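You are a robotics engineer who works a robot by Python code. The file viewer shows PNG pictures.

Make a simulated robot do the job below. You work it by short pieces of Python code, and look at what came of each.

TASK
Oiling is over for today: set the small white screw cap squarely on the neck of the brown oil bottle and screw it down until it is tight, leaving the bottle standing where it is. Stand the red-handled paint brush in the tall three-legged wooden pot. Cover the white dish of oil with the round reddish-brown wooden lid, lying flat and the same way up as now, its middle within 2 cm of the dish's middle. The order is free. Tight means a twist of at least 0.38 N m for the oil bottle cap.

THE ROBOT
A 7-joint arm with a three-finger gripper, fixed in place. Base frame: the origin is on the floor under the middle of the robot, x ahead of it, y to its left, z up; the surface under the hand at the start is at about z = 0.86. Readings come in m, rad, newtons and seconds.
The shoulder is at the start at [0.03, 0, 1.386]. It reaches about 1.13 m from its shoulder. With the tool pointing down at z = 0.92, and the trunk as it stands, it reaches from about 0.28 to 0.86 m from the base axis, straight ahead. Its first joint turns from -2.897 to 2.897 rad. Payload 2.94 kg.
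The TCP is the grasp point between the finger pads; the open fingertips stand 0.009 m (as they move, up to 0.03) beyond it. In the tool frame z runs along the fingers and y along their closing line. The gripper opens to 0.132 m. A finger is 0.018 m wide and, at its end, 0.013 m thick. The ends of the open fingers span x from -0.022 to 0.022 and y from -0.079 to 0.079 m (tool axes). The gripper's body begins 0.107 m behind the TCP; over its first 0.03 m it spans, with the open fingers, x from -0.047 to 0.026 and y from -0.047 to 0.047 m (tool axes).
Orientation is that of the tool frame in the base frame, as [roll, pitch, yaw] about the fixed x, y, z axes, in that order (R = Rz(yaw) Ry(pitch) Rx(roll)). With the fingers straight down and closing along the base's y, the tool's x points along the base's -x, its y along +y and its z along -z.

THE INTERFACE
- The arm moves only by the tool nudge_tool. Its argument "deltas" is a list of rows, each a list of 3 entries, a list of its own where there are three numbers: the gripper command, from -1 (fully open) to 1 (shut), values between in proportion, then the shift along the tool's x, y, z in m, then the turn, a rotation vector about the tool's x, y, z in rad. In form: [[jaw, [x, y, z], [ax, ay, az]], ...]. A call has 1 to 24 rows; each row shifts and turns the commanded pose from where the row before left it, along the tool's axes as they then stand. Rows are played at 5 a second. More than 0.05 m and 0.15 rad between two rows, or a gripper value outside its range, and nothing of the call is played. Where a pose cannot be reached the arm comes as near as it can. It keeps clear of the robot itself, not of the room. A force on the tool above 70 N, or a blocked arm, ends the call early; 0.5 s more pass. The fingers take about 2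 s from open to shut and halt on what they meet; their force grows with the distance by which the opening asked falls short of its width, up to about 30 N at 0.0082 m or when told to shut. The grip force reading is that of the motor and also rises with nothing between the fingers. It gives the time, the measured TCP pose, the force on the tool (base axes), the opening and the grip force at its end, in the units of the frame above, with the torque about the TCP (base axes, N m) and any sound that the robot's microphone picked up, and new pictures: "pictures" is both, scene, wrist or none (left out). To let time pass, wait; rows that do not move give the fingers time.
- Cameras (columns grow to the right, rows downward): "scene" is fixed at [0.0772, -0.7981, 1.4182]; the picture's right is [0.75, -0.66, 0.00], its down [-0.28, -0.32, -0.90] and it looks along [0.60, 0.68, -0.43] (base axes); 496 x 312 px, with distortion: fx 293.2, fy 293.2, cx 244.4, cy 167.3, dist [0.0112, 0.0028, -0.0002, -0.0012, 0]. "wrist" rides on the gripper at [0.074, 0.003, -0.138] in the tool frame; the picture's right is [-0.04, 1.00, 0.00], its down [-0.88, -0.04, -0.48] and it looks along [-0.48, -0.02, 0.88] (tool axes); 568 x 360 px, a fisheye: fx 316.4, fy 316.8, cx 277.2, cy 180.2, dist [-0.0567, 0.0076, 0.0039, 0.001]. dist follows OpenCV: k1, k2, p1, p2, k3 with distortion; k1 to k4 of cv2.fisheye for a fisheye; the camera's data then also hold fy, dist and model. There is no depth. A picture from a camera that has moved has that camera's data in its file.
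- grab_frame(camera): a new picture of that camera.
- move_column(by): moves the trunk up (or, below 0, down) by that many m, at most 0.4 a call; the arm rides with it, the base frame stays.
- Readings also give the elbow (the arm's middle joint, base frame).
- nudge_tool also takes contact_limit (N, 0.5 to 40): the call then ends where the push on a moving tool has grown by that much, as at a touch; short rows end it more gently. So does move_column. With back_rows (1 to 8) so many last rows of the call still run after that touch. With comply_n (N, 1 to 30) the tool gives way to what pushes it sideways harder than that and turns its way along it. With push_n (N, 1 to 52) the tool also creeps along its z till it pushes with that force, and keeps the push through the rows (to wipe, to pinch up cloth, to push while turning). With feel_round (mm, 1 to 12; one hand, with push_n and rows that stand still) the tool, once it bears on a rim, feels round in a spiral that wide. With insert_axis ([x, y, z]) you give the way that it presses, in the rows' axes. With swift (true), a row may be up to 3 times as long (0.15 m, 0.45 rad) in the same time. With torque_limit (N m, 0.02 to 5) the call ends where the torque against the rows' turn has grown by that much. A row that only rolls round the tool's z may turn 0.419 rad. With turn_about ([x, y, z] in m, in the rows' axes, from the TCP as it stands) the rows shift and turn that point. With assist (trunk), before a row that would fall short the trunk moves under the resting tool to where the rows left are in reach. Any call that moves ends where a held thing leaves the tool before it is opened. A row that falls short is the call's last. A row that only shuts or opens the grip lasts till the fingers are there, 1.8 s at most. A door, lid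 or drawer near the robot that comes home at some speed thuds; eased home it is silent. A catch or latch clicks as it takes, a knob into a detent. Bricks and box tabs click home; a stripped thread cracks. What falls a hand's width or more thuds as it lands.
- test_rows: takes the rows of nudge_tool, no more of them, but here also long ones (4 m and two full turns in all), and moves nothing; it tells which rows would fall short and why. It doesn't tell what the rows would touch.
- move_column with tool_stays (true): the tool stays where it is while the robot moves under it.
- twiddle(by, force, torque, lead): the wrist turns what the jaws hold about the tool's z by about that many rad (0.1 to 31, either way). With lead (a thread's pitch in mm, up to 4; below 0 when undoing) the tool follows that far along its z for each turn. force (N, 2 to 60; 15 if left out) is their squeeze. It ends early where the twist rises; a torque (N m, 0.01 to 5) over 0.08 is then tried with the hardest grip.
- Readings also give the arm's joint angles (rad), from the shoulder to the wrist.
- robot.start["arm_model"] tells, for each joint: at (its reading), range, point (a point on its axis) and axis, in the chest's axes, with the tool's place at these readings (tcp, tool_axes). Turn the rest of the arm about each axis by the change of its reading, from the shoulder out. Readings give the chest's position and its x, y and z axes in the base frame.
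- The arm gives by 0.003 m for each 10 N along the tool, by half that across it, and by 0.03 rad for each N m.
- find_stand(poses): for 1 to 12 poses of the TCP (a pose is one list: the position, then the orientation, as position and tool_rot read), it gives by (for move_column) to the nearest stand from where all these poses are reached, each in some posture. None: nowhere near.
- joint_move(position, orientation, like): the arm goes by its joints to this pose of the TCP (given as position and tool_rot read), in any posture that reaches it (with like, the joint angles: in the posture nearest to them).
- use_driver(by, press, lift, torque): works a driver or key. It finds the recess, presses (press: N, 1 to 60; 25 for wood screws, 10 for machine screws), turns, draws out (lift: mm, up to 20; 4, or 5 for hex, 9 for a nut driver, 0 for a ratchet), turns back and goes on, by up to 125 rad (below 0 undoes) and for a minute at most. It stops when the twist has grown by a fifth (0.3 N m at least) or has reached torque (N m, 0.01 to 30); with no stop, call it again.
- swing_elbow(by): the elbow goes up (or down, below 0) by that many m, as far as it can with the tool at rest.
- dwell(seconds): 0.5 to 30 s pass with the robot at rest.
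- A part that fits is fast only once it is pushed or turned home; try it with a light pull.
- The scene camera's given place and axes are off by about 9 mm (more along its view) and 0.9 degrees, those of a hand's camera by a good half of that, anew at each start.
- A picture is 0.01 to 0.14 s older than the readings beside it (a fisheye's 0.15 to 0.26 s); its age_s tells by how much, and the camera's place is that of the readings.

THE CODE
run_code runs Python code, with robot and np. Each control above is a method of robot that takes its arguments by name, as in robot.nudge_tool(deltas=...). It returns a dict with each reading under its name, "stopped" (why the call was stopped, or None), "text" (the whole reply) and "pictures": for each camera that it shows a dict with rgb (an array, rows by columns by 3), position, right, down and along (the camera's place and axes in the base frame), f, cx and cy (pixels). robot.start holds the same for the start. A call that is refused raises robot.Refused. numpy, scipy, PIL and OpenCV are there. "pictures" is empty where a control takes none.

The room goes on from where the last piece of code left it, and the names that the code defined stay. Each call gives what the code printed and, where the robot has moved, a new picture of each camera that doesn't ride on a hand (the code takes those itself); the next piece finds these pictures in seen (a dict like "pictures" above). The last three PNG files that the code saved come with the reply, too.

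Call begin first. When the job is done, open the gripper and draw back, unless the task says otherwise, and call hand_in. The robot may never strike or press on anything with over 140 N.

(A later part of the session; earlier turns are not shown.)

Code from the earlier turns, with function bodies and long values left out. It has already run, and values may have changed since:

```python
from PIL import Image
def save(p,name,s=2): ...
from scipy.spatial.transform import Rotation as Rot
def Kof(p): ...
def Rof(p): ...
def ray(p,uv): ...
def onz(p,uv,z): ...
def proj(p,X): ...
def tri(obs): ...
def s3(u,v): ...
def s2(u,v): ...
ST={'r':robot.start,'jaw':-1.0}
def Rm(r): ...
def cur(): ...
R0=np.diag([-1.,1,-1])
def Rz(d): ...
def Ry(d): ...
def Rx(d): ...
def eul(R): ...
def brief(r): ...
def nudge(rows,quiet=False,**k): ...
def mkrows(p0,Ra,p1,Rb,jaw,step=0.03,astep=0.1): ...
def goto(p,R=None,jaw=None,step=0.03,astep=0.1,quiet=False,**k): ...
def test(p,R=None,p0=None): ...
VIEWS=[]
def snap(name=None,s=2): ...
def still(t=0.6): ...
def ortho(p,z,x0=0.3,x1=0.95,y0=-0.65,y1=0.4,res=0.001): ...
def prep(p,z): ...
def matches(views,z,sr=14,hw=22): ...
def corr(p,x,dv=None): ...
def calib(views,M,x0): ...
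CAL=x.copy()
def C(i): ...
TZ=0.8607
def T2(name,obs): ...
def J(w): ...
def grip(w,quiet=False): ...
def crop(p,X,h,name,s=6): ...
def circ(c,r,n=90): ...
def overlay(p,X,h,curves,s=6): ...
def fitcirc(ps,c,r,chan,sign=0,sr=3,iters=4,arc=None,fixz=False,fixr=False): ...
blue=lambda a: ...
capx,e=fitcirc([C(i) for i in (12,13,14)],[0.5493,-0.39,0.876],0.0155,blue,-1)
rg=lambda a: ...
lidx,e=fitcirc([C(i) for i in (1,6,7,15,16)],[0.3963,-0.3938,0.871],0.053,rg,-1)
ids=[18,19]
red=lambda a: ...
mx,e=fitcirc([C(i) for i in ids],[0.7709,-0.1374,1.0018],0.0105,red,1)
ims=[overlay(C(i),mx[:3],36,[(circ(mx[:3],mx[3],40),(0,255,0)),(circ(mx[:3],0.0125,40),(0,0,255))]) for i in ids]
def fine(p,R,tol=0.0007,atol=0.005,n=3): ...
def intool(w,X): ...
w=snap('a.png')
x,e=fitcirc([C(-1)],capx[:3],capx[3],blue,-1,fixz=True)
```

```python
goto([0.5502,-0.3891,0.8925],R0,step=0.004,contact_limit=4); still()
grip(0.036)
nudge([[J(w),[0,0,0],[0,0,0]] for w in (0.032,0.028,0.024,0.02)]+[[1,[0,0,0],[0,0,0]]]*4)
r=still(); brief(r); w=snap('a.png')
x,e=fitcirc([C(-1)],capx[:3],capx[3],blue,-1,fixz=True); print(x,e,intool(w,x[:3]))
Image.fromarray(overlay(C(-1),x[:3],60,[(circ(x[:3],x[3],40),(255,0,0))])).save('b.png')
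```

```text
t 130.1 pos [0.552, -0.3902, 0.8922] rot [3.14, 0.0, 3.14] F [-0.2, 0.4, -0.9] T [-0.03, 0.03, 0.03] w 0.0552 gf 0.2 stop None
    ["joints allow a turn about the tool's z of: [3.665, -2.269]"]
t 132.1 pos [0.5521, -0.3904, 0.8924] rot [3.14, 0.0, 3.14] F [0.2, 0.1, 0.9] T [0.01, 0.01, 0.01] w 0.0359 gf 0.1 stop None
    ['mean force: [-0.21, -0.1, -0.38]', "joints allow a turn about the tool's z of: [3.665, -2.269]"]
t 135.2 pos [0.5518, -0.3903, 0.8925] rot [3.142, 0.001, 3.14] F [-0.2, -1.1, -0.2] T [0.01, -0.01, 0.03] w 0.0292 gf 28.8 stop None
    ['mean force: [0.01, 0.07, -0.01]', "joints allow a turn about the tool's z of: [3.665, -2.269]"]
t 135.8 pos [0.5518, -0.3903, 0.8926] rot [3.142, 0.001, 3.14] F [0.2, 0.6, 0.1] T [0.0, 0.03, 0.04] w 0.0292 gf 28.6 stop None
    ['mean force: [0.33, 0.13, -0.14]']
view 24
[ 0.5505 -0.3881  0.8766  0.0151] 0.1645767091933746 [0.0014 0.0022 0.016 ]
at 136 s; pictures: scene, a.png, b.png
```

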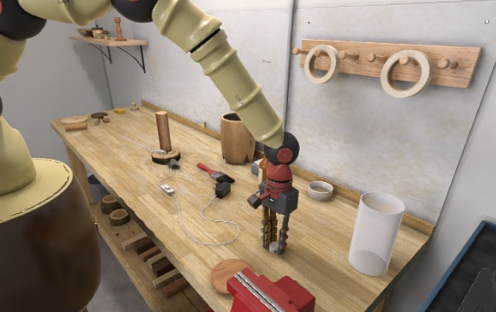

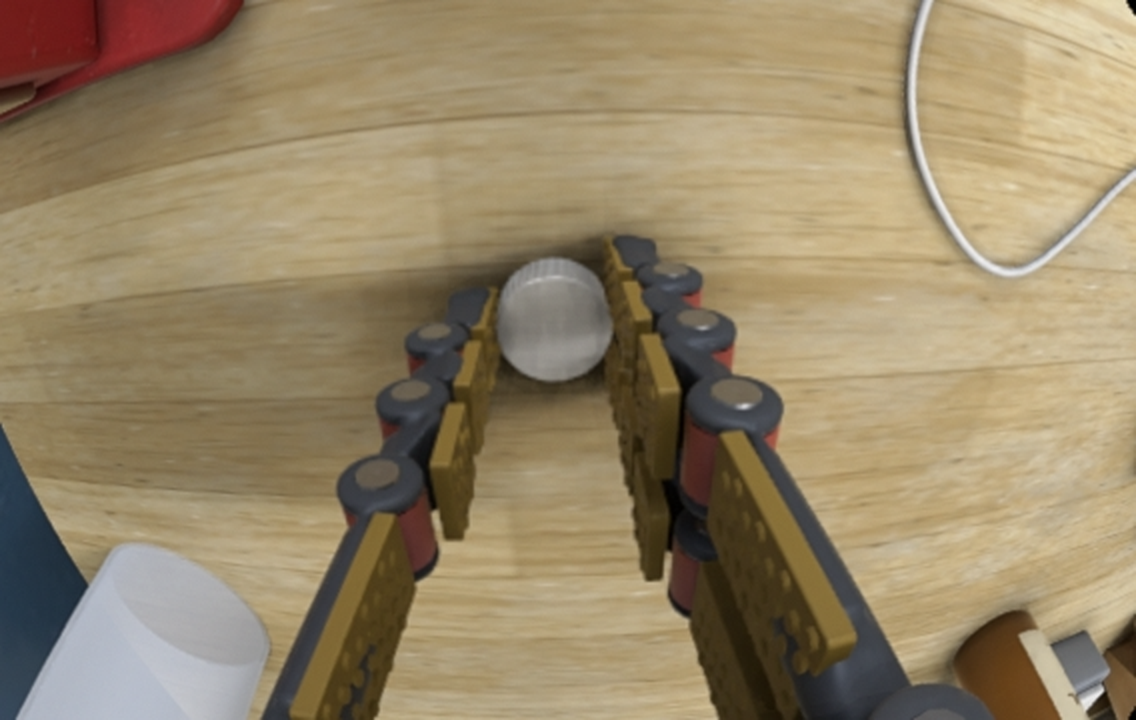

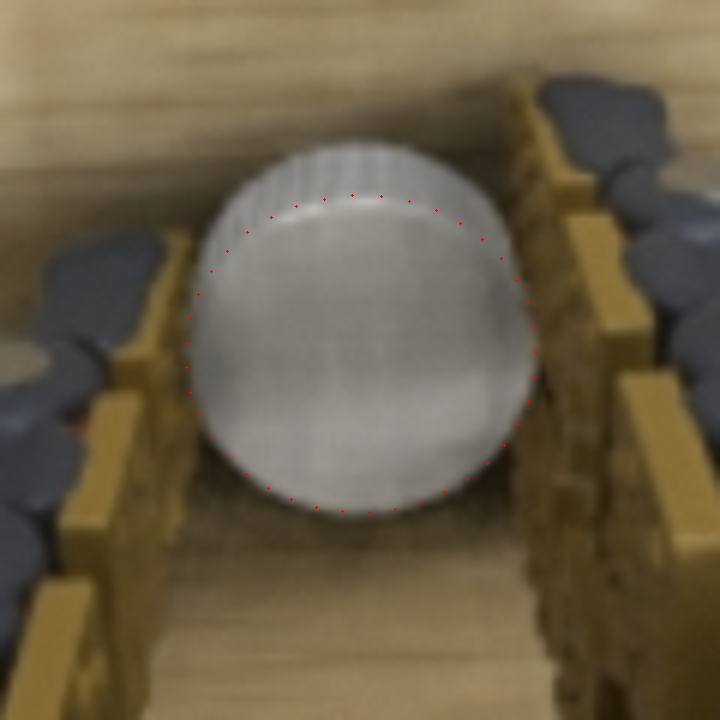

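```python
def capfit(z=0.016,show=None):
    w=VIEWS[-1]; c=w['tp']+w['tR']@np.array([0,0.001,z])
    x,e=fitcirc([C(-1)],c,0.015,blue,0,fixz=True); print('cap',x,round(e,2),'in tool',intool(w,x[:3]))
    if show: Image.fromarray(overlay(C(-1),x[:3],60,[(circ(x[:3],x[3],40),(255,0,0))])).save(show)
    return intool(w,x[:3])
grip(0.038); snap(); capfit(show='a.png')
nudge([[ST['jaw'],[0.0014,0.001,0],[0,0,0]]]); still(); snap(); capfit()
nudge([[J(w),[0,0,0],[0,0,0]] for w in (0.034,0.03,0.026,0.02)]+[[1,[0,0,0],[0,0,0]]]*4)
still(); snap(); capfit(show='b.png')
```

```text
t 137.3 pos [0.5521, -0.3906, 0.8926] rot [3.14, 0.0, 3.14] F [0.6, 1.2, 0.4] T [0.02, -0.05, 0.03] w 0.0382 gf 0.0 stop None
    ['mean force: [-0.11, 0.17, 0.09]', "joints allow a turn about the tool's z of: [3.665, -2.269]"]
view 25
cap [ 0.5509 -0.3884  0.8766  0.015 ] 0.14 in tool [0.0012 0.0022 0.016 ]
t 137.9 pos [0.5486, -0.3894, 0.8916] rot [3.14, 0.0, 3.14] F [0.3, -0.7, -0.4] T [0.03, 0.0, -0.03] w 0.0382 gf 0.1 stop None
    ["joints allow a turn about the tool's z of: [3.665, -2.269]"]
view 26
cap [ 0.5473 -0.3886  0.8756  0.0151] 0.73 in tool [0.0014 0.0009 0.016 ]
t 141.3 pos [0.5485, -0.3896, 0.8918] rot [3.142, 0.001, 3.14] F [0.1, 0.1, 0.1] T [0.0, -0.01, -0.02] w 0.0291 gf 28.6 stop None
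    ['mean force: [-0.04, 0.03, 0.26]', "joints allow a turn about the tool's z of: [3.665, -2.269]"]
view 27
cap [ 0.5513 -0.3876  0.8758  0.0149] 0.28 in tool [-0.0027  0.002   0.016 ]
at 142 s; pictures: scene, a.png, b.png
```

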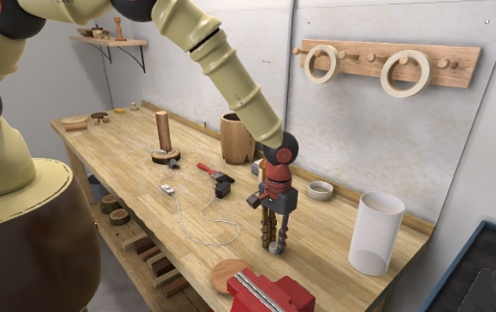

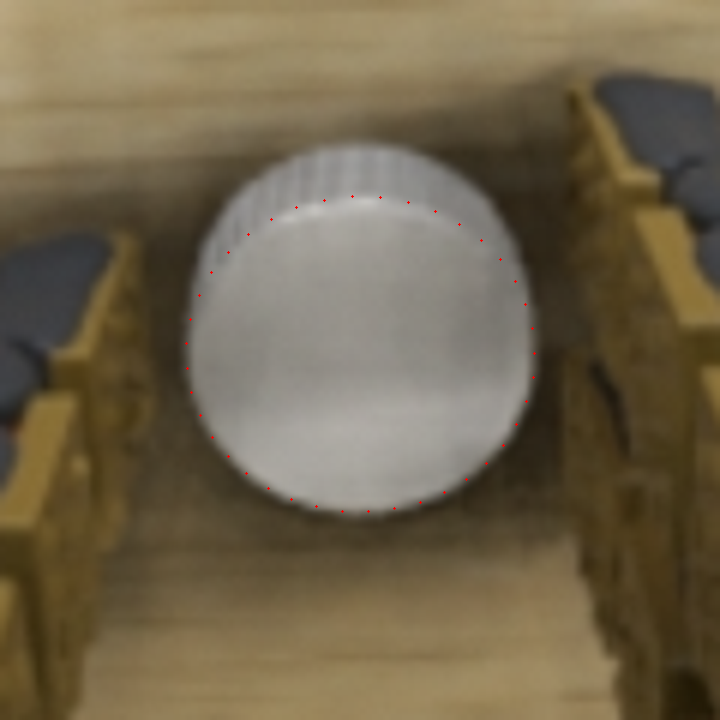

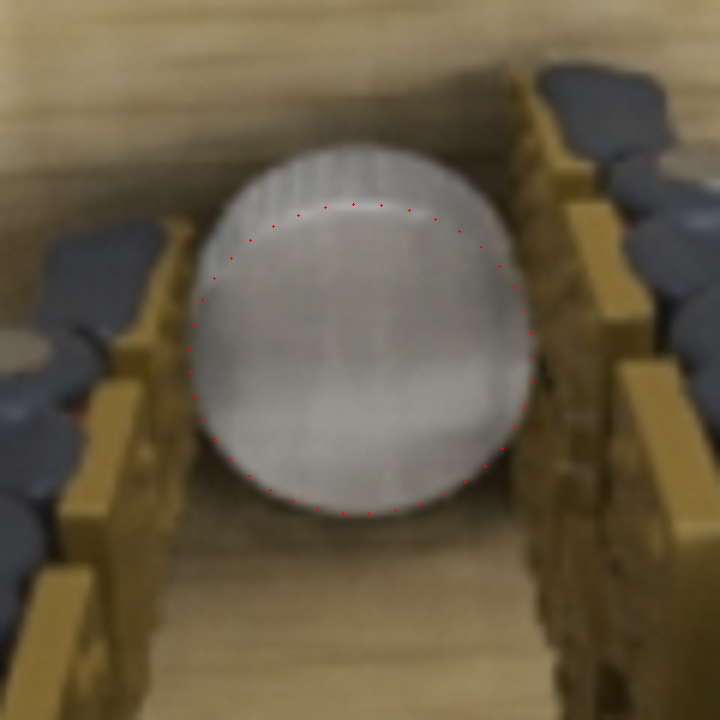

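```python
for i in range(18,len(VIEWS)):
    w=VIEWS[i]; print(i,intool(w,w['position']),w['tR'].T@w['along'],w['tR'].T@w['right'],w['age_s'])
for i in (24,25,26,27):
    a=VIEWS[i]['rgb']; 
ims=[np.array(Image.fromarray(VIEWS[i]['rgb']).crop((220,105,335,215)).resize((115*5,110*5),Image.BICUBIC)) for i in (24,25,26,27)]
Image.fromarray(np.vstack([np.hstack(ims[:2]),np.hstack(ims[2:])])).save('a.png')
```

```text
18 [ 0.0743  0.0044 -0.1386] [-0.4751 -0.0195  0.8797] [-0.0424  0.9991 -0.0008] 0.217
19 [ 0.0722  0.0052 -0.1376] [-0.4757 -0.0205  0.8793] [-0.0438  0.9991 -0.0003] 0.223
20 [ 0.0739  0.0017 -0.1377] [-0.4738 -0.0219  0.8803] [-0.045   0.999   0.0007] 0.243
21 [ 0.0711  0.0023 -0.138 ] [-0.4732 -0.0183  0.8808] [-0.0423  0.9991 -0.0021] 0.235
22 [ 0.0723  0.0036 -0.1391] [-0.4758 -0.0198  0.8793] [-0.043   0.9991 -0.0006] 0.233
23 [ 0.0719  0.0034 -0.1378] [-0.4744 -0.019   0.88  ] [-0.042   0.9991 -0.0012] 0.237
24 [ 0.0741  0.0045 -0.1389] [-0.4731 -0.0198  0.8809] [-0.043   0.9991 -0.0007] 0.227
25 [ 0.074   0.0047 -0.1389] [-0.4729 -0.0206  0.8809] [-0.0429  0.9991  0.0004] 0.231
26 [ 0.0719  0.0045 -0.1387] [-0.475  -0.0205  0.8798] [-0.0419  0.9991  0.0008] 0.233
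27 [ 0.072   0.0043 -0.1386] [-0.4754 -0.0195  0.8797] [-0.0418  0.9991 -0.0004] 0.241
at 142 s; pictures: a.png
```

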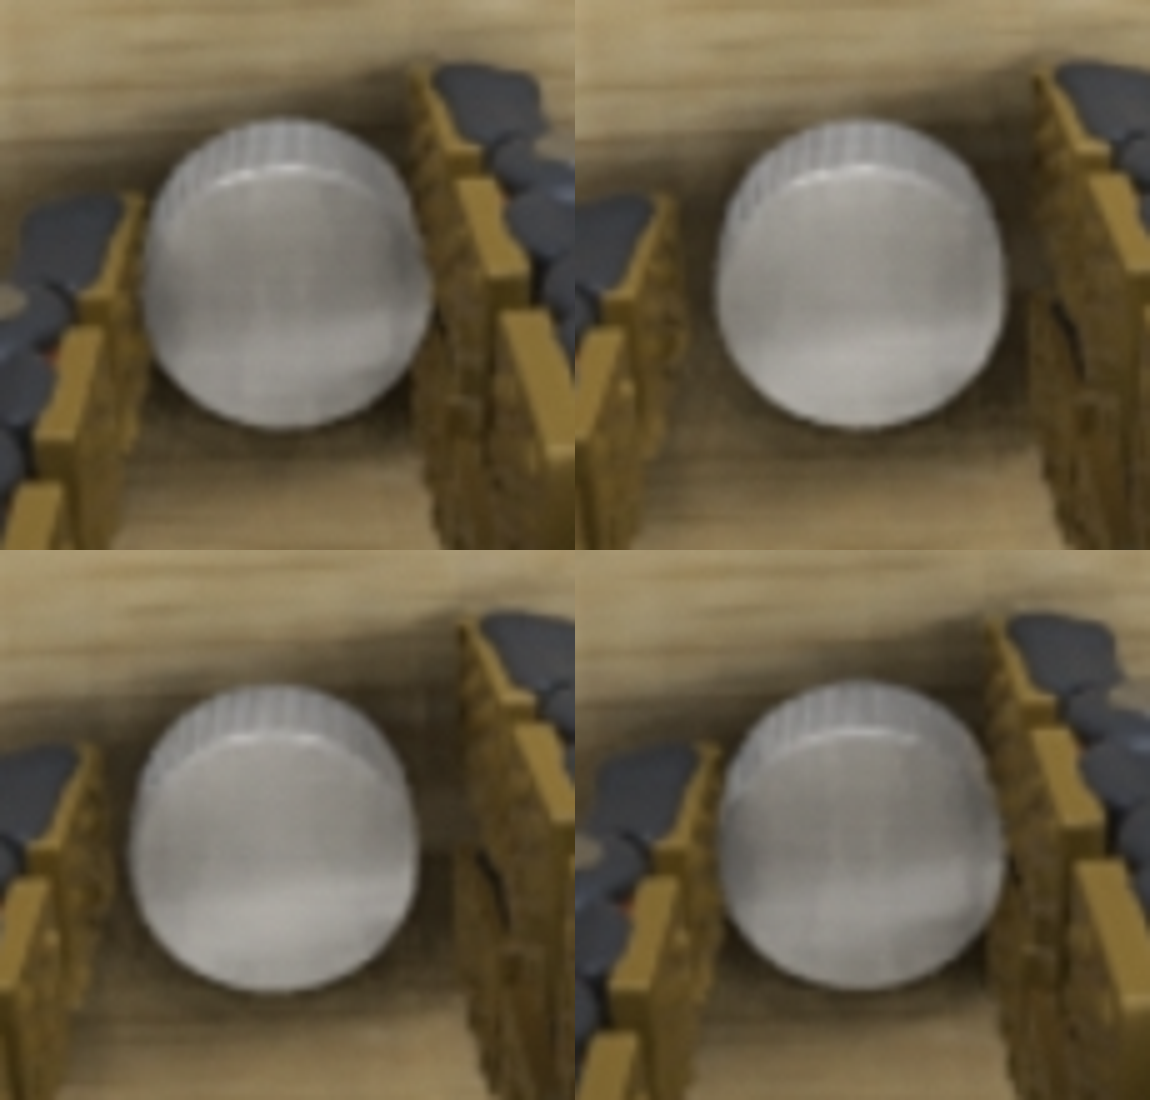

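```python
pp=np.array([intool(w,w['position']) for w in VIEWS]); print(pp.mean(0),pp.std(0))
Rct0=Rot.from_matrix([w['tR'].T@Rof(w) for w in VIEWS]).mean().as_matrix()
pct=pp.mean(0)+CAL[:3]; Rct=Rot.from_rotvec(CAL[3:6]).as_matrix()@Rct0
print(pct,Rct)
def incam(w,p=np.zeros(3),R=np.eye(3)):
    q=dict(w); q['position']=p+R@pct; q['right'],q['down'],q['along']=(R@Rct).T; q['tp']=p;q['tR']=R; return q
def toolpose(w):
    c=corr(w,CAL); R2=Rof(c)@Rct.T; p2=c['position']-R2@pct
    return (p2+w['tp'])/2,Rot.from_matrix([R2,w['tR']]).mean().as_matrix()
def C(i): return incam(VIEWS[i],*toolpose(VIEWS[i]))
def capfit(i=-1,z=0.016,show=None):
    q=incam(VIEWS[i],np.zeros(3),R0)
    x,e=fitcirc([q],[0,0.001,-z],0.015,blue,0,fixz=True,sr=2.5); print('cap in tool',R0.T@x[:3],x[3],round(e,2))
    if show: Image.fromarray(overlay(q,x[:3],60,[(circ(x[:3],x[3],40),(255,0,0))])).save(show)
    return R0.T@x[:3]
for i in (24,25,26,27): capfit(i,show='a.png')
mx,e=fitcirc([C(i) for i in ids],[0.7709,-0.1374,1.0018],0.0105,red,1); print(mx,e)
for i in ids:
    print(i,fitcirc([C(i)],mx[:3],mx[3],red,1,fixz=True))
```

```text
[ 0.073   0.0036 -0.1384] [0.0009 0.001  0.0007]
[ 0.0704  0.004  -0.131 ] [[-0.0448 -0.8783 -0.476 ]
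 [ 0.999  -0.0413 -0.0178]
 [-0.004  -0.4763  0.8793]]
cap in tool [-0.      0.0012  0.016 ] 0.015037174106477641 0.25
cap in tool [0.     0.0012 0.016 ] 0.014999303105103976 0.14
cap in tool [-0.0016 -0.0001  0.016 ] 0.015058000281442985 0.24
cap in tool [-0.0015  0.0012  0.016 ] 0.014925448792317744 0.29
[ 0.7693 -0.1355  1.0059  0.0107] 0.721852095728901
18 (array([ 0.7675, -0.1362,  1.0059,  0.0108]), np.float64(0.27643092965735694))
19 (array([ 0.7694, -0.1346,  1.0059,  0.0106]), np.float64(0.25087686292794364))
20 (array([ 0.7699, -0.1354,  1.0059,  0.0107]), np.float64(0.13772174582377364))
21 (array([ 0.7691, -0.1356,  1.0059,  0.0106]), np.float64(0.253822078547822))
22 (array([ 0.7694, -0.1359,  1.0059,  0.0107]), np.float64(0.13597741213122574))
at 142 s; pictures: a.png
```

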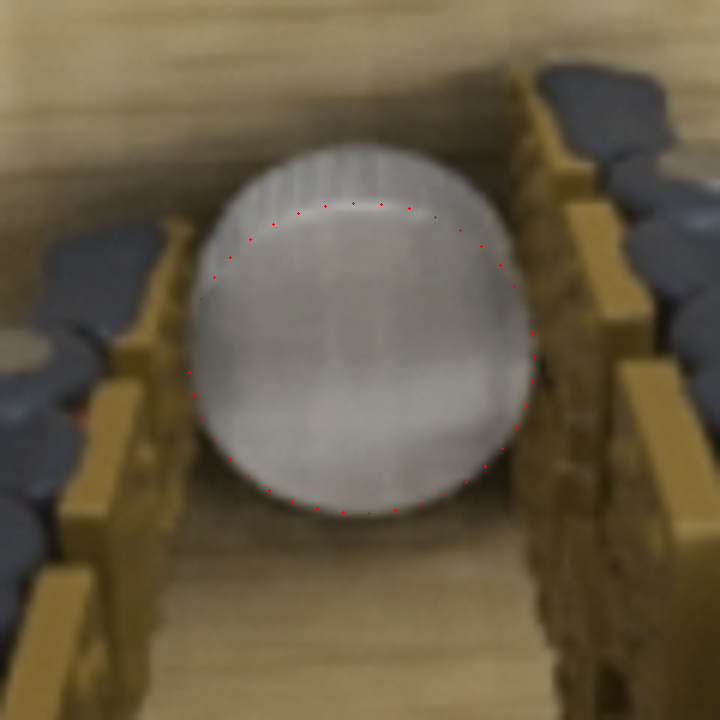

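```python
grip(0.038,True)
nudge([[ST['jaw'],[-0.0014,0.0,0],[0,0,0]]],quiet=True); still()
nudge([[J(w),[0,0,0],[0,0,0]] for w in (0.034,0.03,0.026,0.02)]+[[1,[0,0,0],[0,0,0]]]*4)
still(); snap(); capfit()
nudge([[1,[0,0,-0.01],[0,0,0]]]*3+[[1,[0,0,-0.03],[0,0,0]]]*5)
still(); snap('a.png'); CAPT=capfit(show='b.png')
```

```text
t 147.5 pos [0.5516, -0.3894, 0.8921] rot [3.138, -0.003, 3.139] F [-0.2, -0.3, -0.4] T [0.03, 0.0, 0.01] w 0.0291 gf 27.6 stop None
    ['mean force: [0.14, 0.1, -0.18]', "joints allow a turn about the tool's z of: [3.491, -2.269]"]
view 28
cap in tool [-0.0002  0.0012  0.016 ] 0.014993450683690058 0.26
t 150.2 pos [0.5523, -0.3881, 1.0711] rot [3.138, -0.003, 3.139] F [-0.2, -0.4, -0.2] T [-0.01, 0.03, -0.01] w 0.0291 gf 27.1 stop None
    ["joints allow a turn about the tool's z of: [3.665, -2.269]"]
view 29
cap in tool [-0.0004  0.0012  0.016 ] 0.014709097083220246 0.26
at 151 s; pictures: scene, a.png, b.png
```

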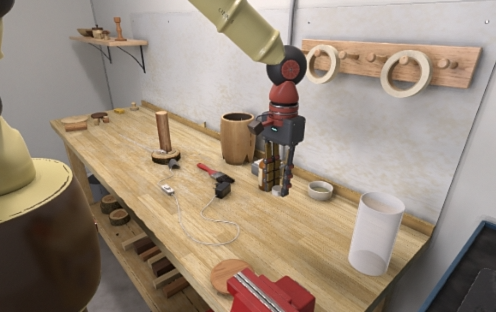

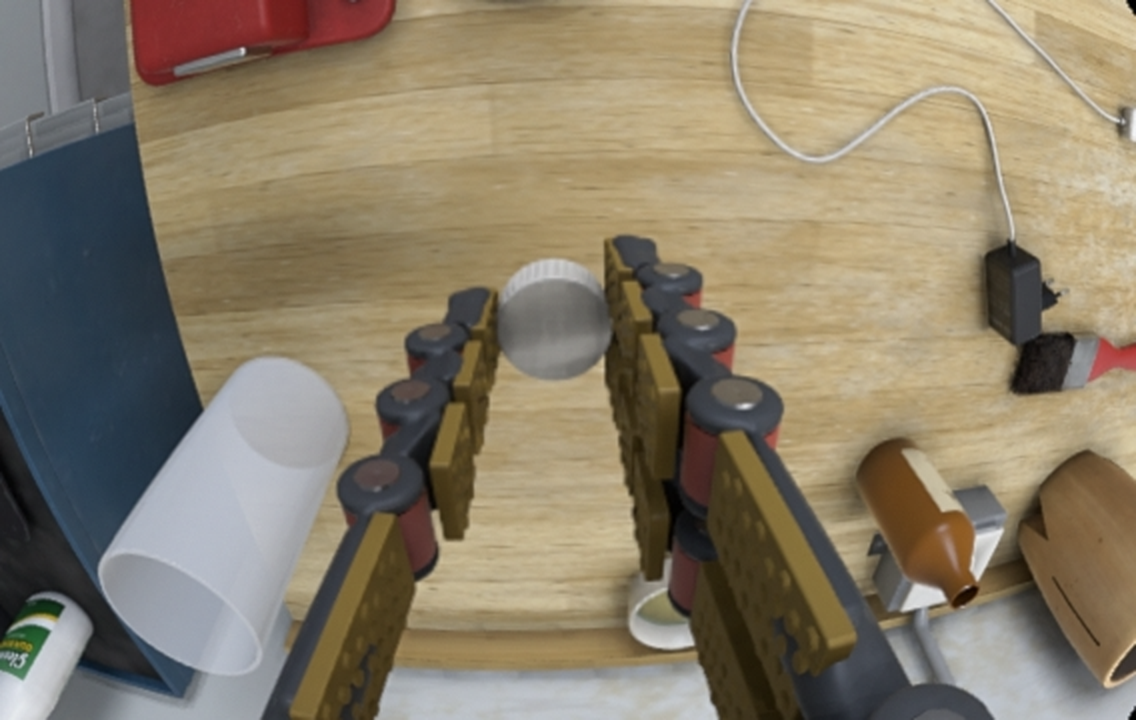

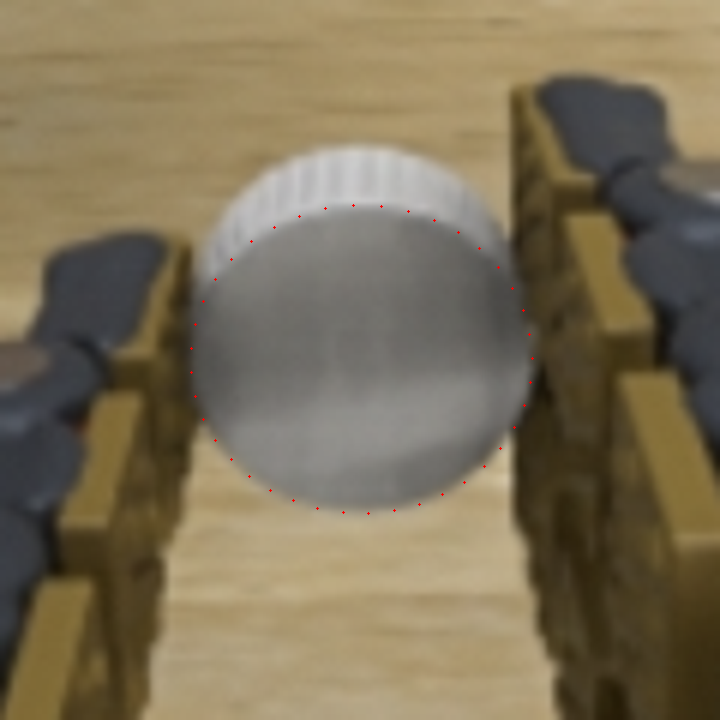

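```python
MOUTH=np.array([0.7694,-0.1356,1.005]); CAPT=np.array([-0.0002,0.0012,0.016])
goto([0.68,-0.16,1.075],Rz(70)@R0,quiet=True)
RB=Rz(140)@R0
goto([0.70,-0.136,1.075],RB,quiet=True)
goto([MOUTH[0],MOUTH[1],1.072]-RB@np.r_[CAPT[:2],0],RB,step=0.015); still(); w=snap('a.png')
print(toolpose(w)[0]); print(ST['r']['text'])
save(robot.grab_frame(camera='scene')['pictures']['scene'],'c.png',3)
q=C(-1)
Image.fromarray(overlay(q,MOUTH,70,[(circ(MOUTH,0.0107,40),(0,255,0)),(circ([*MOUTH[:2],0.965],0.029,60),(0,0,255)),(circ([*MOUTH[:2],TZ],0.029,60),(255,0,0))])).save('b.png')
```

```text
t 159.8 pos [0.7701, -0.1344, 1.0713] rot [-3.14, -0.008, -0.694] F [-1.0, -0.3, 0.6] T [0.0, 0.01, 0.03] w 0.0291 gf 26.8 stop None
    ["joints allow a turn about the tool's z of: [5.585, -0.349]"]
view 30
[ 0.7711 -0.1341  1.0713]
t: 160.4
position: [0.7703, -0.1348, 1.0713]
tool_rot: [-3.142, -0.006, -0.693]
wrist_force: [-0.2, 0.1, 0.1]
mean force: [-0.07, 0.08, -0.17]
wrist_torque: [0.02, 0.01, 0.0]
width: 0.0291
grasp_force: 27.0
joint angles: [0.182, 0.728, 0.333, 1.037, -0.003, 1.03, -2.627]
elbow: [0.3883, -0.0643, 1.5222]
trunk travel left (down, up): [-0.342, 0.198]
chest position: [0.0082, 0.0003, 1.2755]
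chest axes: [[1.0, 0.0, -0.0066], [0.0, 1.0, 0.0002], [0.0066, -0.0002, 1.0]]
at 160 s; pictures: scene, a.png, c.png, b.png
```

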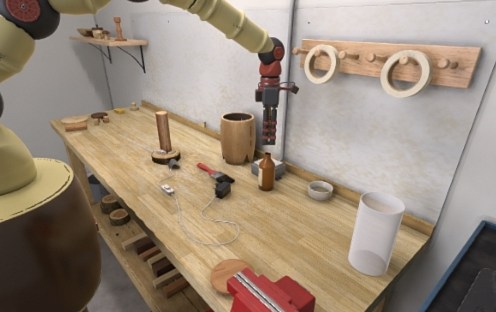

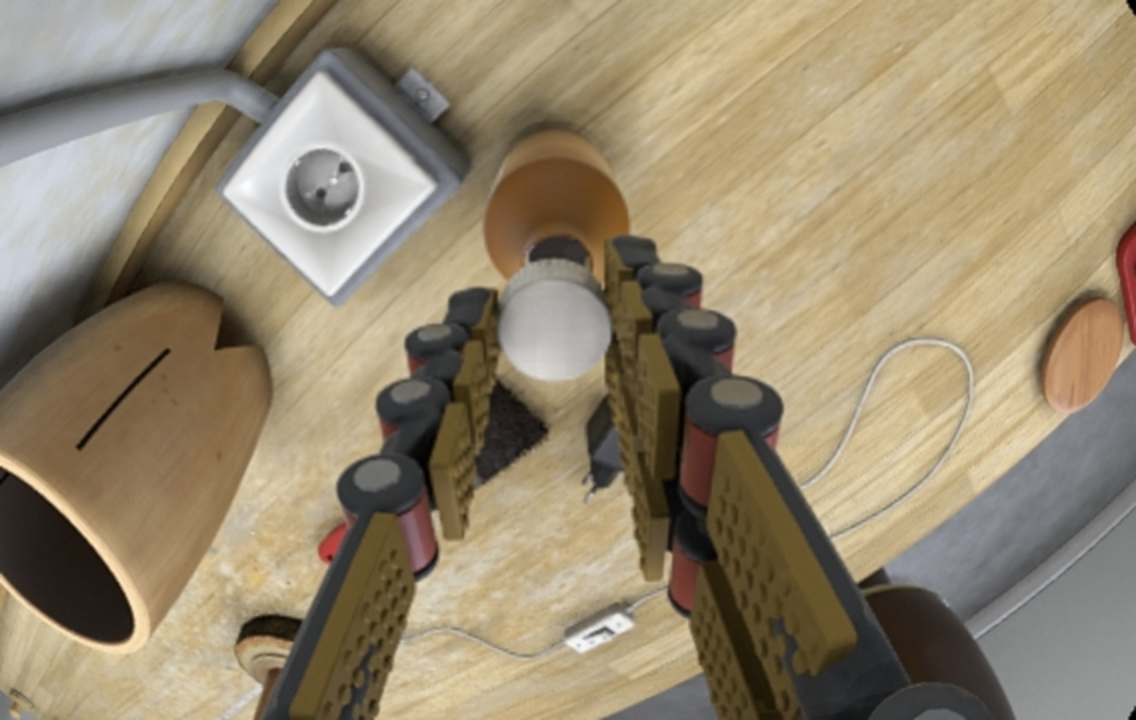

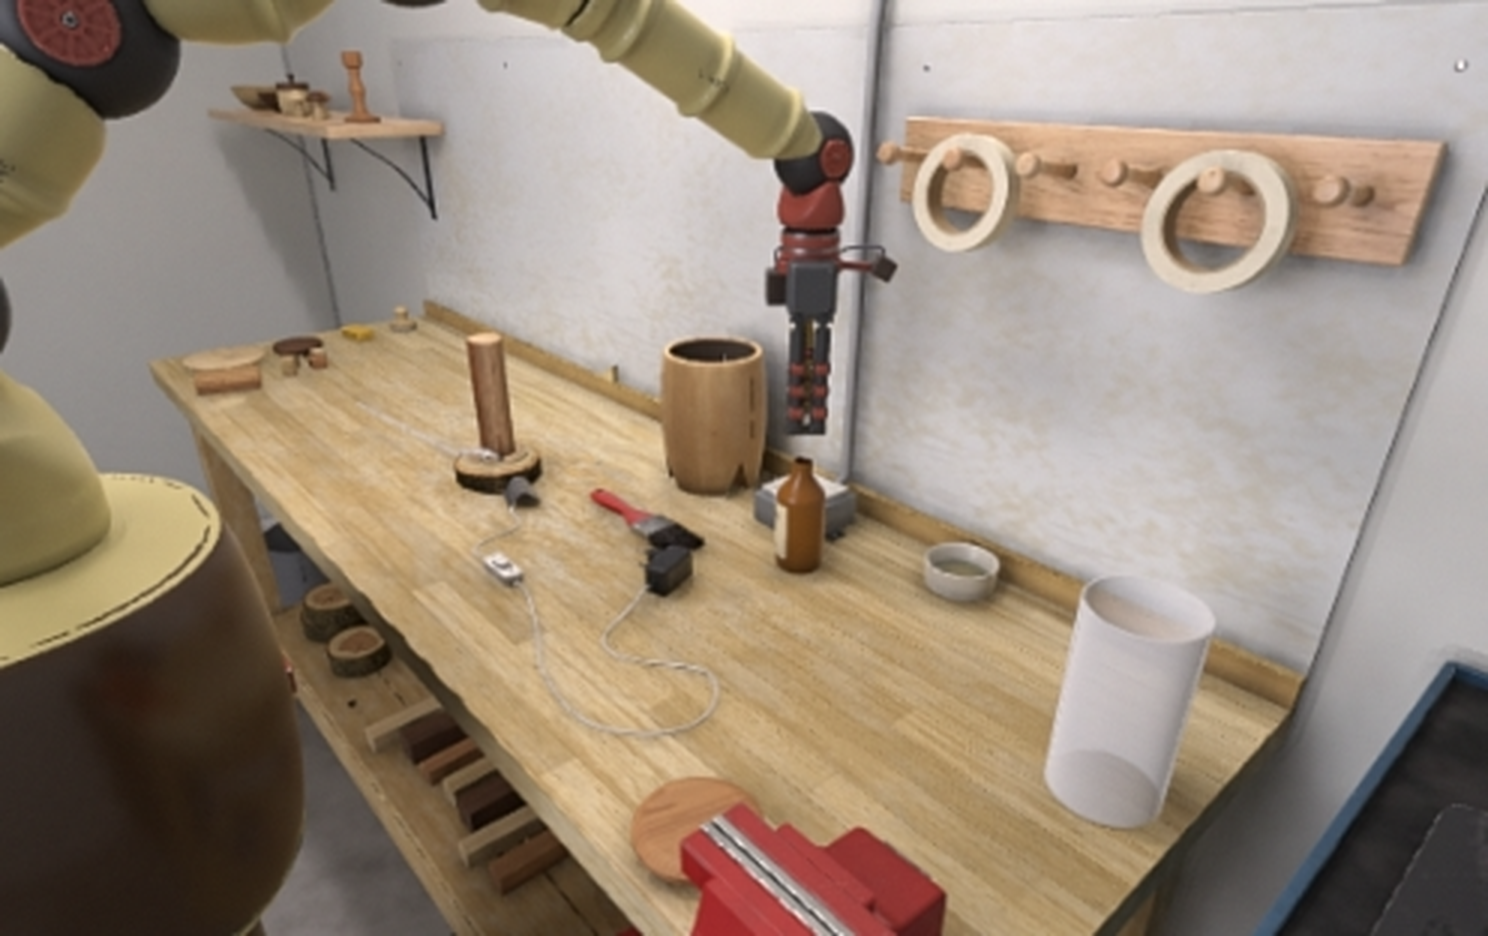

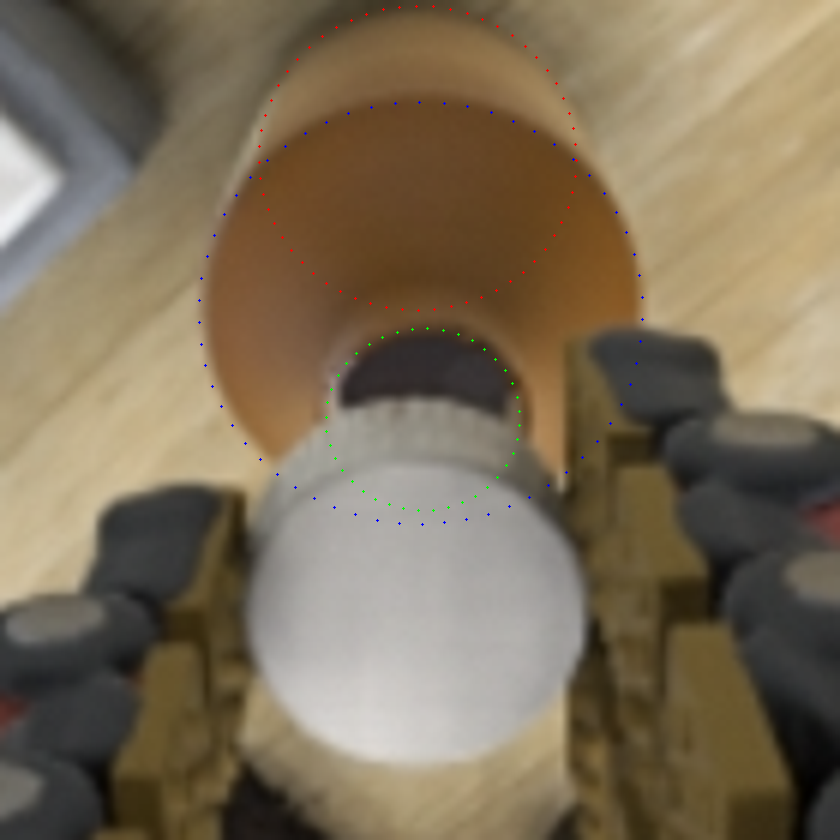

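```python
def mouthoff():
    q=C(-1)
    x,e=fitcirc([q],MOUTH,0.0107,red,1,fixz=True,fixr=True,arc=lambda c:c<-0.35,sr=2)
    bl=lambda a:a[...,2].astype(float)
    x2,e2=fitcirc([q],[*MOUTH[:2],0.965],0.0287,bl,1,fixz=True,arc=lambda c:c<0.3,sr=2.5)
    print('mouth',x,round(e,2),'tool',intool(q,x[:3])); print('shoulder',x2,round(e2,2),'tool',intool(q,x2[:3]), 'R err',Rot.from_matrix(q['tR']@RB.T).as_rotvec())
    Image.fromarray(overlay(q,MOUTH,70,[(circ(x[:3],x[3],40),(0,255,0)),(circ(x2[:3],x2[3],60),(0,0,255))])).save('b.png')
    return intool(q,x[:3]),intool(q,x2[:3])
m,sh=mouthoff()
for i in (19,20,21,22):
    print(fitcirc([C(i)],[*MOUTH[:2],0.965],0.0287,blue,1,fixz=True,arc=lambda c:c<0.3,sr=2.5))
```

```text
mouth [ 0.7688 -0.1363  1.005   0.0107] 0.12 tool [-0.0007  0.0031  0.0663]
shoulder [ 0.7704 -0.1368  0.965   0.0285] 0.13 tool [0.0005 0.0024 0.1063] R err [-0.0041 -0.0042  0.0043]
(array([ 0.767 , -0.1346,  0.965 ,  0.0283]), np.float64(0.3697564419720917))
(array([ 0.767 , -0.1353,  0.965 ,  0.0283]), np.float64(0.6421910164029474))
(array([ 0.7685, -0.1372,  0.965 ,  0.0284]), np.float64(0.1277960824161378))
(array([ 0.7684, -0.1332,  0.965 ,  0.0283]), np.float64(0.38262824436089876))
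at 160 s; pictures: b.png
```

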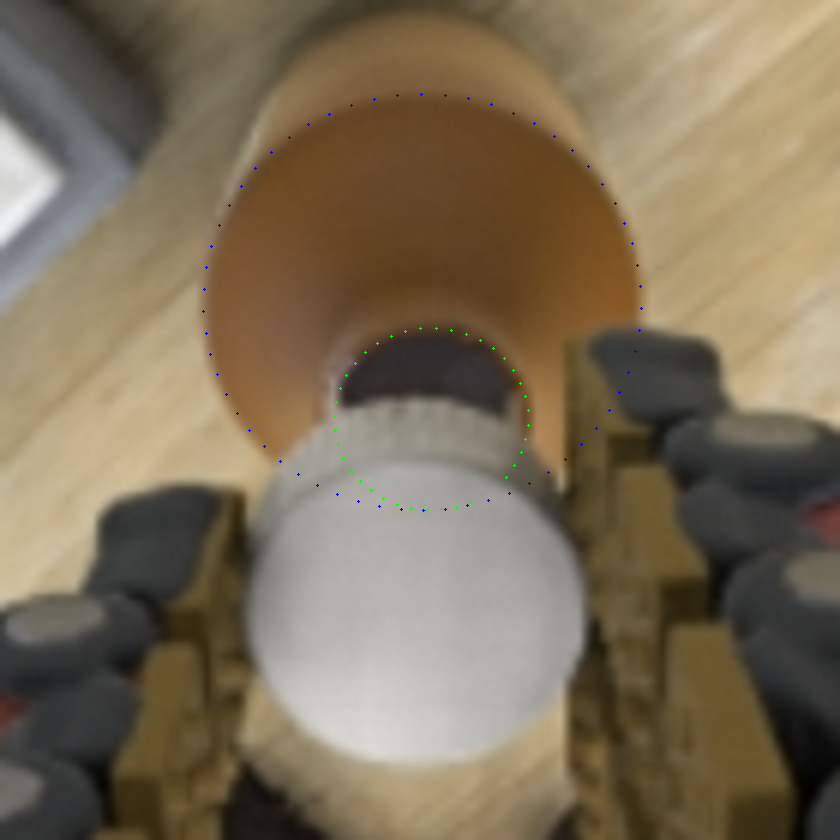

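```python
p,R=cur()
rv=R.T@np.array([0.0035,0.0035,0])
nudge([[1,[-0.0007,0.0016,0],rv.tolist()]]+[[1,[0,0,0.006],[0,0,0]]]*4); still(); snap()
def shoulder(show='b.png'):
    q=C(-1)
    x2,e2=fitcirc([q],[*MOUTH[:2],0.9603],0.029,blue,1,fixz=True,arc=lambda c:c<0.1,sr=2.5)
    print('shoulder',x2,round(e2,2),'tool',intool(q,x2[:3]),'tcp',q['tp'], 'tool z',q['tR'][:,2])
    Image.fromarray(overlay(q,MOUTH,70,[(circ([*x2[:2],MOUTH[2]],0.012,40),(0,255,0)),(circ(x2[:3],x2[3],60),(0,0,255))])).save(show)
    return intool(q,x2[:3])
shoulder()
for i in (19,20,21,22,30):
    print(fitcirc([C(i)],[*MOUTH[:2],0.9603],0.029,blue,1,fixz=True,arc=lambda c:c<0.1,sr=2.5))
```

```text
t 161.9 pos [0.7683, -0.1361, 1.0467] rot [-3.141, 0.001, -0.695] F [0.0, -0.1, -0.4] T [0.01, -0.02, -0.02] w 0.0291 gf 27.7 stop None
    ["joints allow a turn about the tool's z of: [5.585, -0.349]"]
view 31
shoulder [ 0.7695 -0.1369  0.9603  0.0291] 0.13 tool [0.0007 0.0006 0.0871] tcp [ 0.7695 -0.1361  1.0474] tool z [-0.0013  0.0011 -1.    ]
(array([ 0.768 , -0.1345,  0.9603,  0.0287]), np.float64(0.25253394944385643))
(array([ 0.768 , -0.1352,  0.9603,  0.0286]), np.float64(0.48307120068445786))
(array([ 0.7691, -0.1357,  0.9603,  0.029 ]), np.float64(0.1282379235257743))
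(array([ 0.7685, -0.134 ,  0.9603,  0.0284]), np.float64(0.24829516175891547))
(array([ 0.7694, -0.136 ,  0.9603,  0.029 ]), np.float64(0.14998283576913618))
at 162 s; pictures: scene, b.png
```

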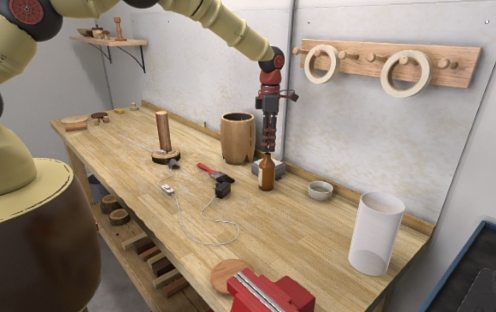

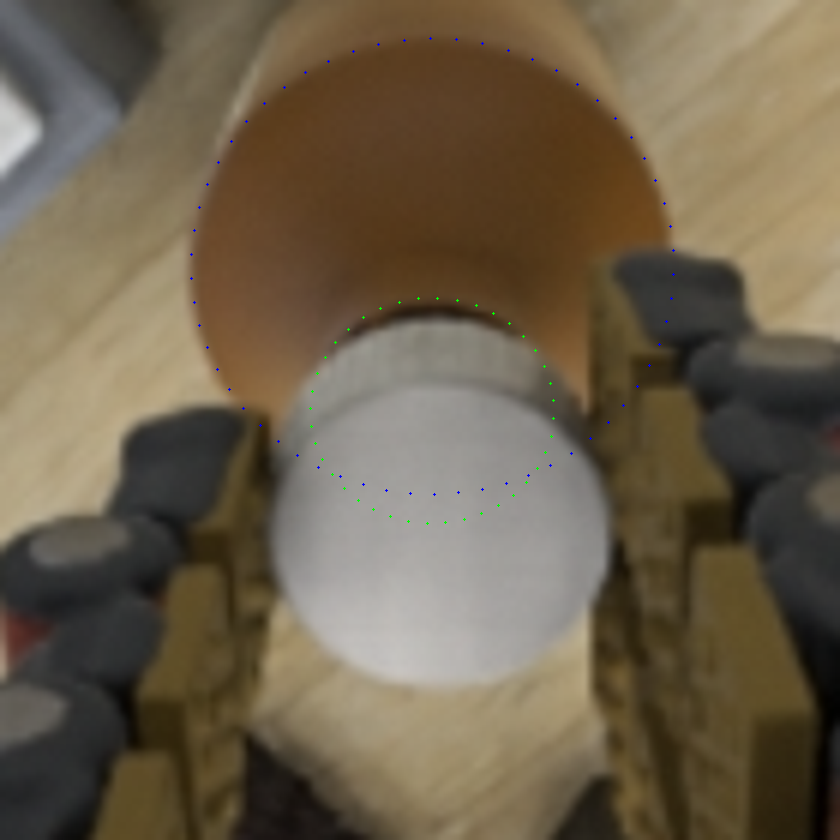

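```python
nudge([[1,[0.0005,-0.0004,0],[0,0,0]]],quiet=True)
nudge([[1,[0,0,0.0012],[0,0,0]]]*22,contact_limit=3); r=still(); brief(r); snap('a.png'); shoulder(); capfit()
```

```text
t 167.7 pos [0.7695, -0.1359, 1.025] rot [-3.141, 0.003, -0.695] F [0.2, 0.8, 0.3] T [0.04, 0.02, 0.02] w 0.0291 gf 27.1 stop stopped in row 21: the force on the tool changed by as much as was asked; the commanded pose now lies on the row's line, as far along as the tool got
    ["joints allow a turn about the tool's z of: [5.585, -0.349]", "stopped in row 21: the force on the tool changed by as much as was asked; the commanded pose now lies on the row's line, as far along as the tool got"]
t 168.3 pos [0.7695, -0.136, 1.025] rot [-3.141, 0.003, -0.695] F [-0.2, -0.2, 0.5] T [0.03, -0.02, -0.02] w 0.0291 gf 27.1 stop None
    ['mean force: [-0.42, 0.17, -0.07]']
view 32
shoulder [ 0.7694 -0.1368  0.9603  0.029 ] 0.14 tool [0.0004 0.001  0.065 ] tcp [ 0.7699 -0.136   1.0253] tool z [-0.0016  0.0034 -1.    ]
cap in tool [-0.0008  0.0014  0.016 ] 0.014486560991738446 0.15
at 168 s; pictures: scene, a.png, b.png
```

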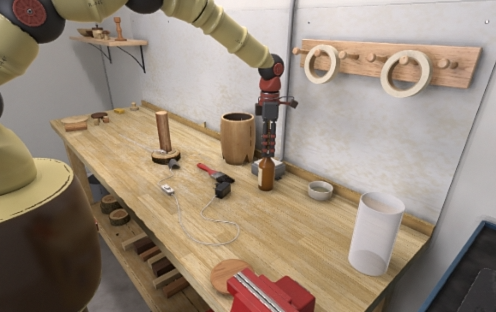

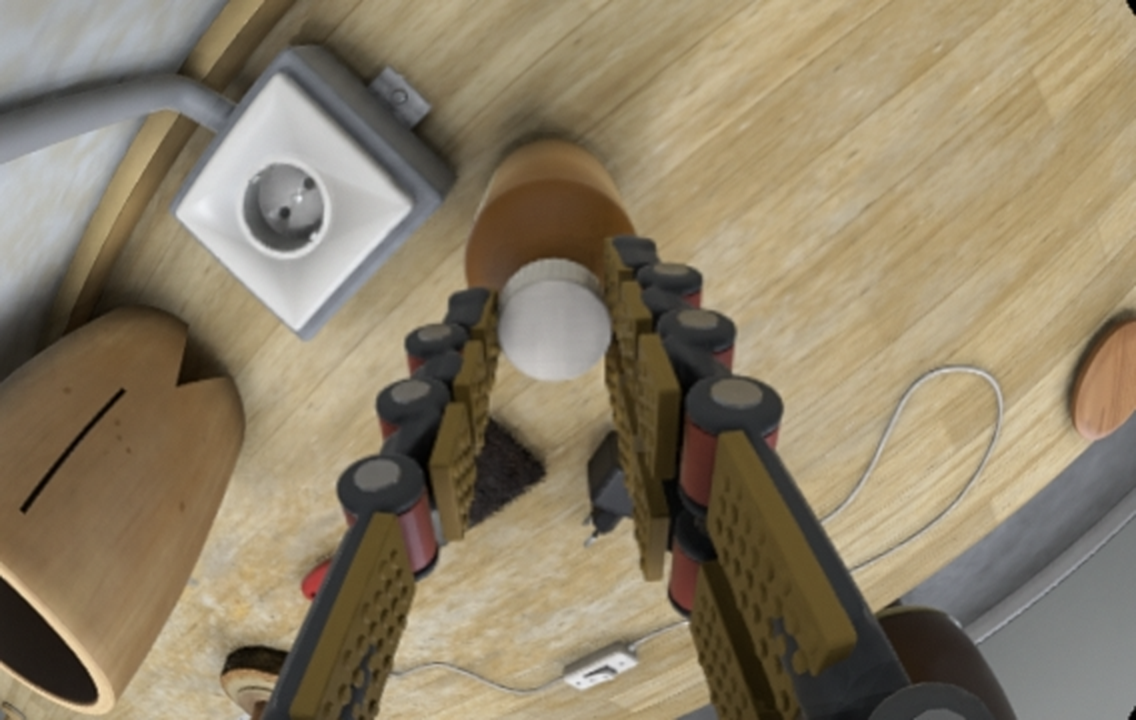

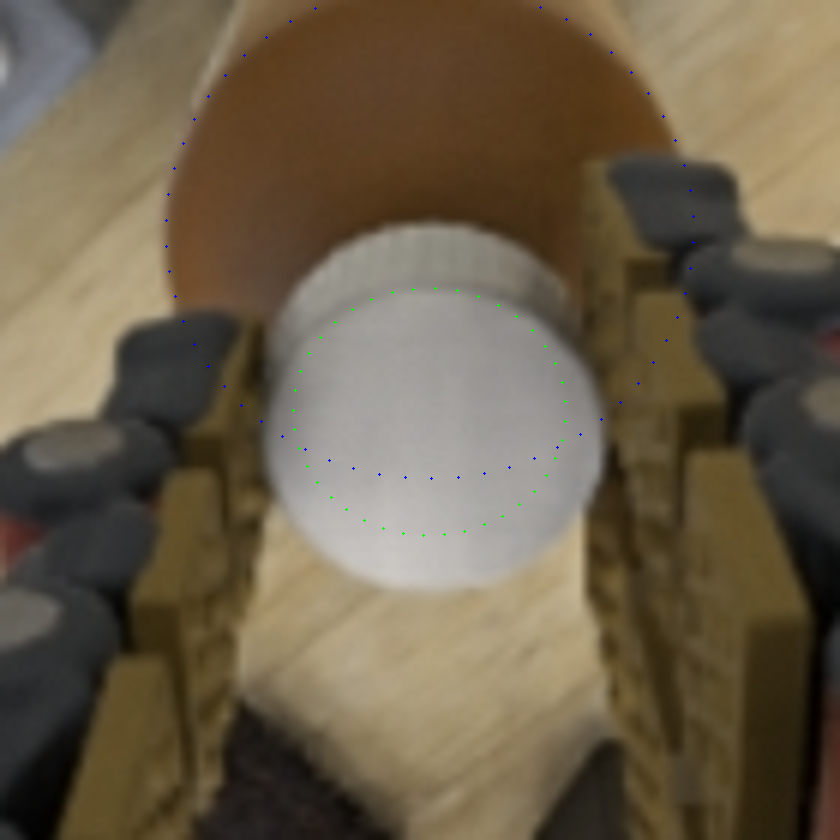

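```python
def scrop(name,box=(235,120,300,200),s=10):
    p=robot.grab_frame(camera='scene')['pictures']['scene']
    im=Image.fromarray(p['rgb']).crop(box); im=im.resize((im.width*s,im.height*s),Image.BICUBIC); 
    if name: im.save(name)
    return np.array(im)
s0=scrop(None)
Z=[0,0,0]
nudge([[1,Z,Z]]*8,push_n=15)
AB=[0,0.0008,0]
for k in range(2):
    r=nudge([[1,Z,[0,0,0.1]]]*8,push_n=15,torque_limit=0.2,turn_about=AB)
    if r['stopped']: break
r=still(); brief(r); snap('a.png'); shoulder(); capfit()
Image.fromarray(np.hstack([s0,scrop(None)])).save('c.png')
```

```text
t 170.0 pos [0.7702, -0.1355, 1.0268] rot [3.136, 0.003, -0.694] F [-3.8, 0.0, 14.3] T [-0.03, 0.23, -0.04] w 0.0291 gf 27.0 stop None
    ['mean force: [-2.97, 1.23, 13.55]', "joints allow a turn about the tool's z of: [5.585, -0.349]"]
t 172.1 pos [0.7721, -0.1342, 1.0266] rot [3.141, 0.001, -1.494] F [-0.5, 2.5, 14.0] T [-0.02, 0.1, 0.05] w 0.0291 gf 27.9 stop None
    ["joints allow a turn about the tool's z of: [4.712, -1.047]"]
t 174.1 pos [0.7716, -0.1353, 1.0254] rot [-3.14, 0.002, -2.294] F [-0.1, 2.3, 13.9] T [0.07, 0.19, 0.05] w 0.0291 gf 27.4 stop None
    ["joints allow a turn about the tool's z of: [4.014, -1.92]"]
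t 174.7 pos [0.7716, -0.1353, 1.0254] rot [-3.14, 0.002, -2.294] F [0.6, 1.8, 13.0] T [0.07, 0.2, 0.06] w 0.0291 gf 27.0 stop None
    ['mean force: [0.04, 2.42, 14.19]']
view 33
shoulder [ 0.7706 -0.1344  0.9603  0.0294] 0.24 tool [0.0001 0.0014 0.0648] tcp [ 0.7716 -0.1353  1.0251] tool z [ 0.002   0.0006 -1.    ]
cap in tool [-0.0004  0.0013  0.016 ] 0.014649345030010988 0.29
at 175 s; pictures: scene, a.png, b.png, c.png
```

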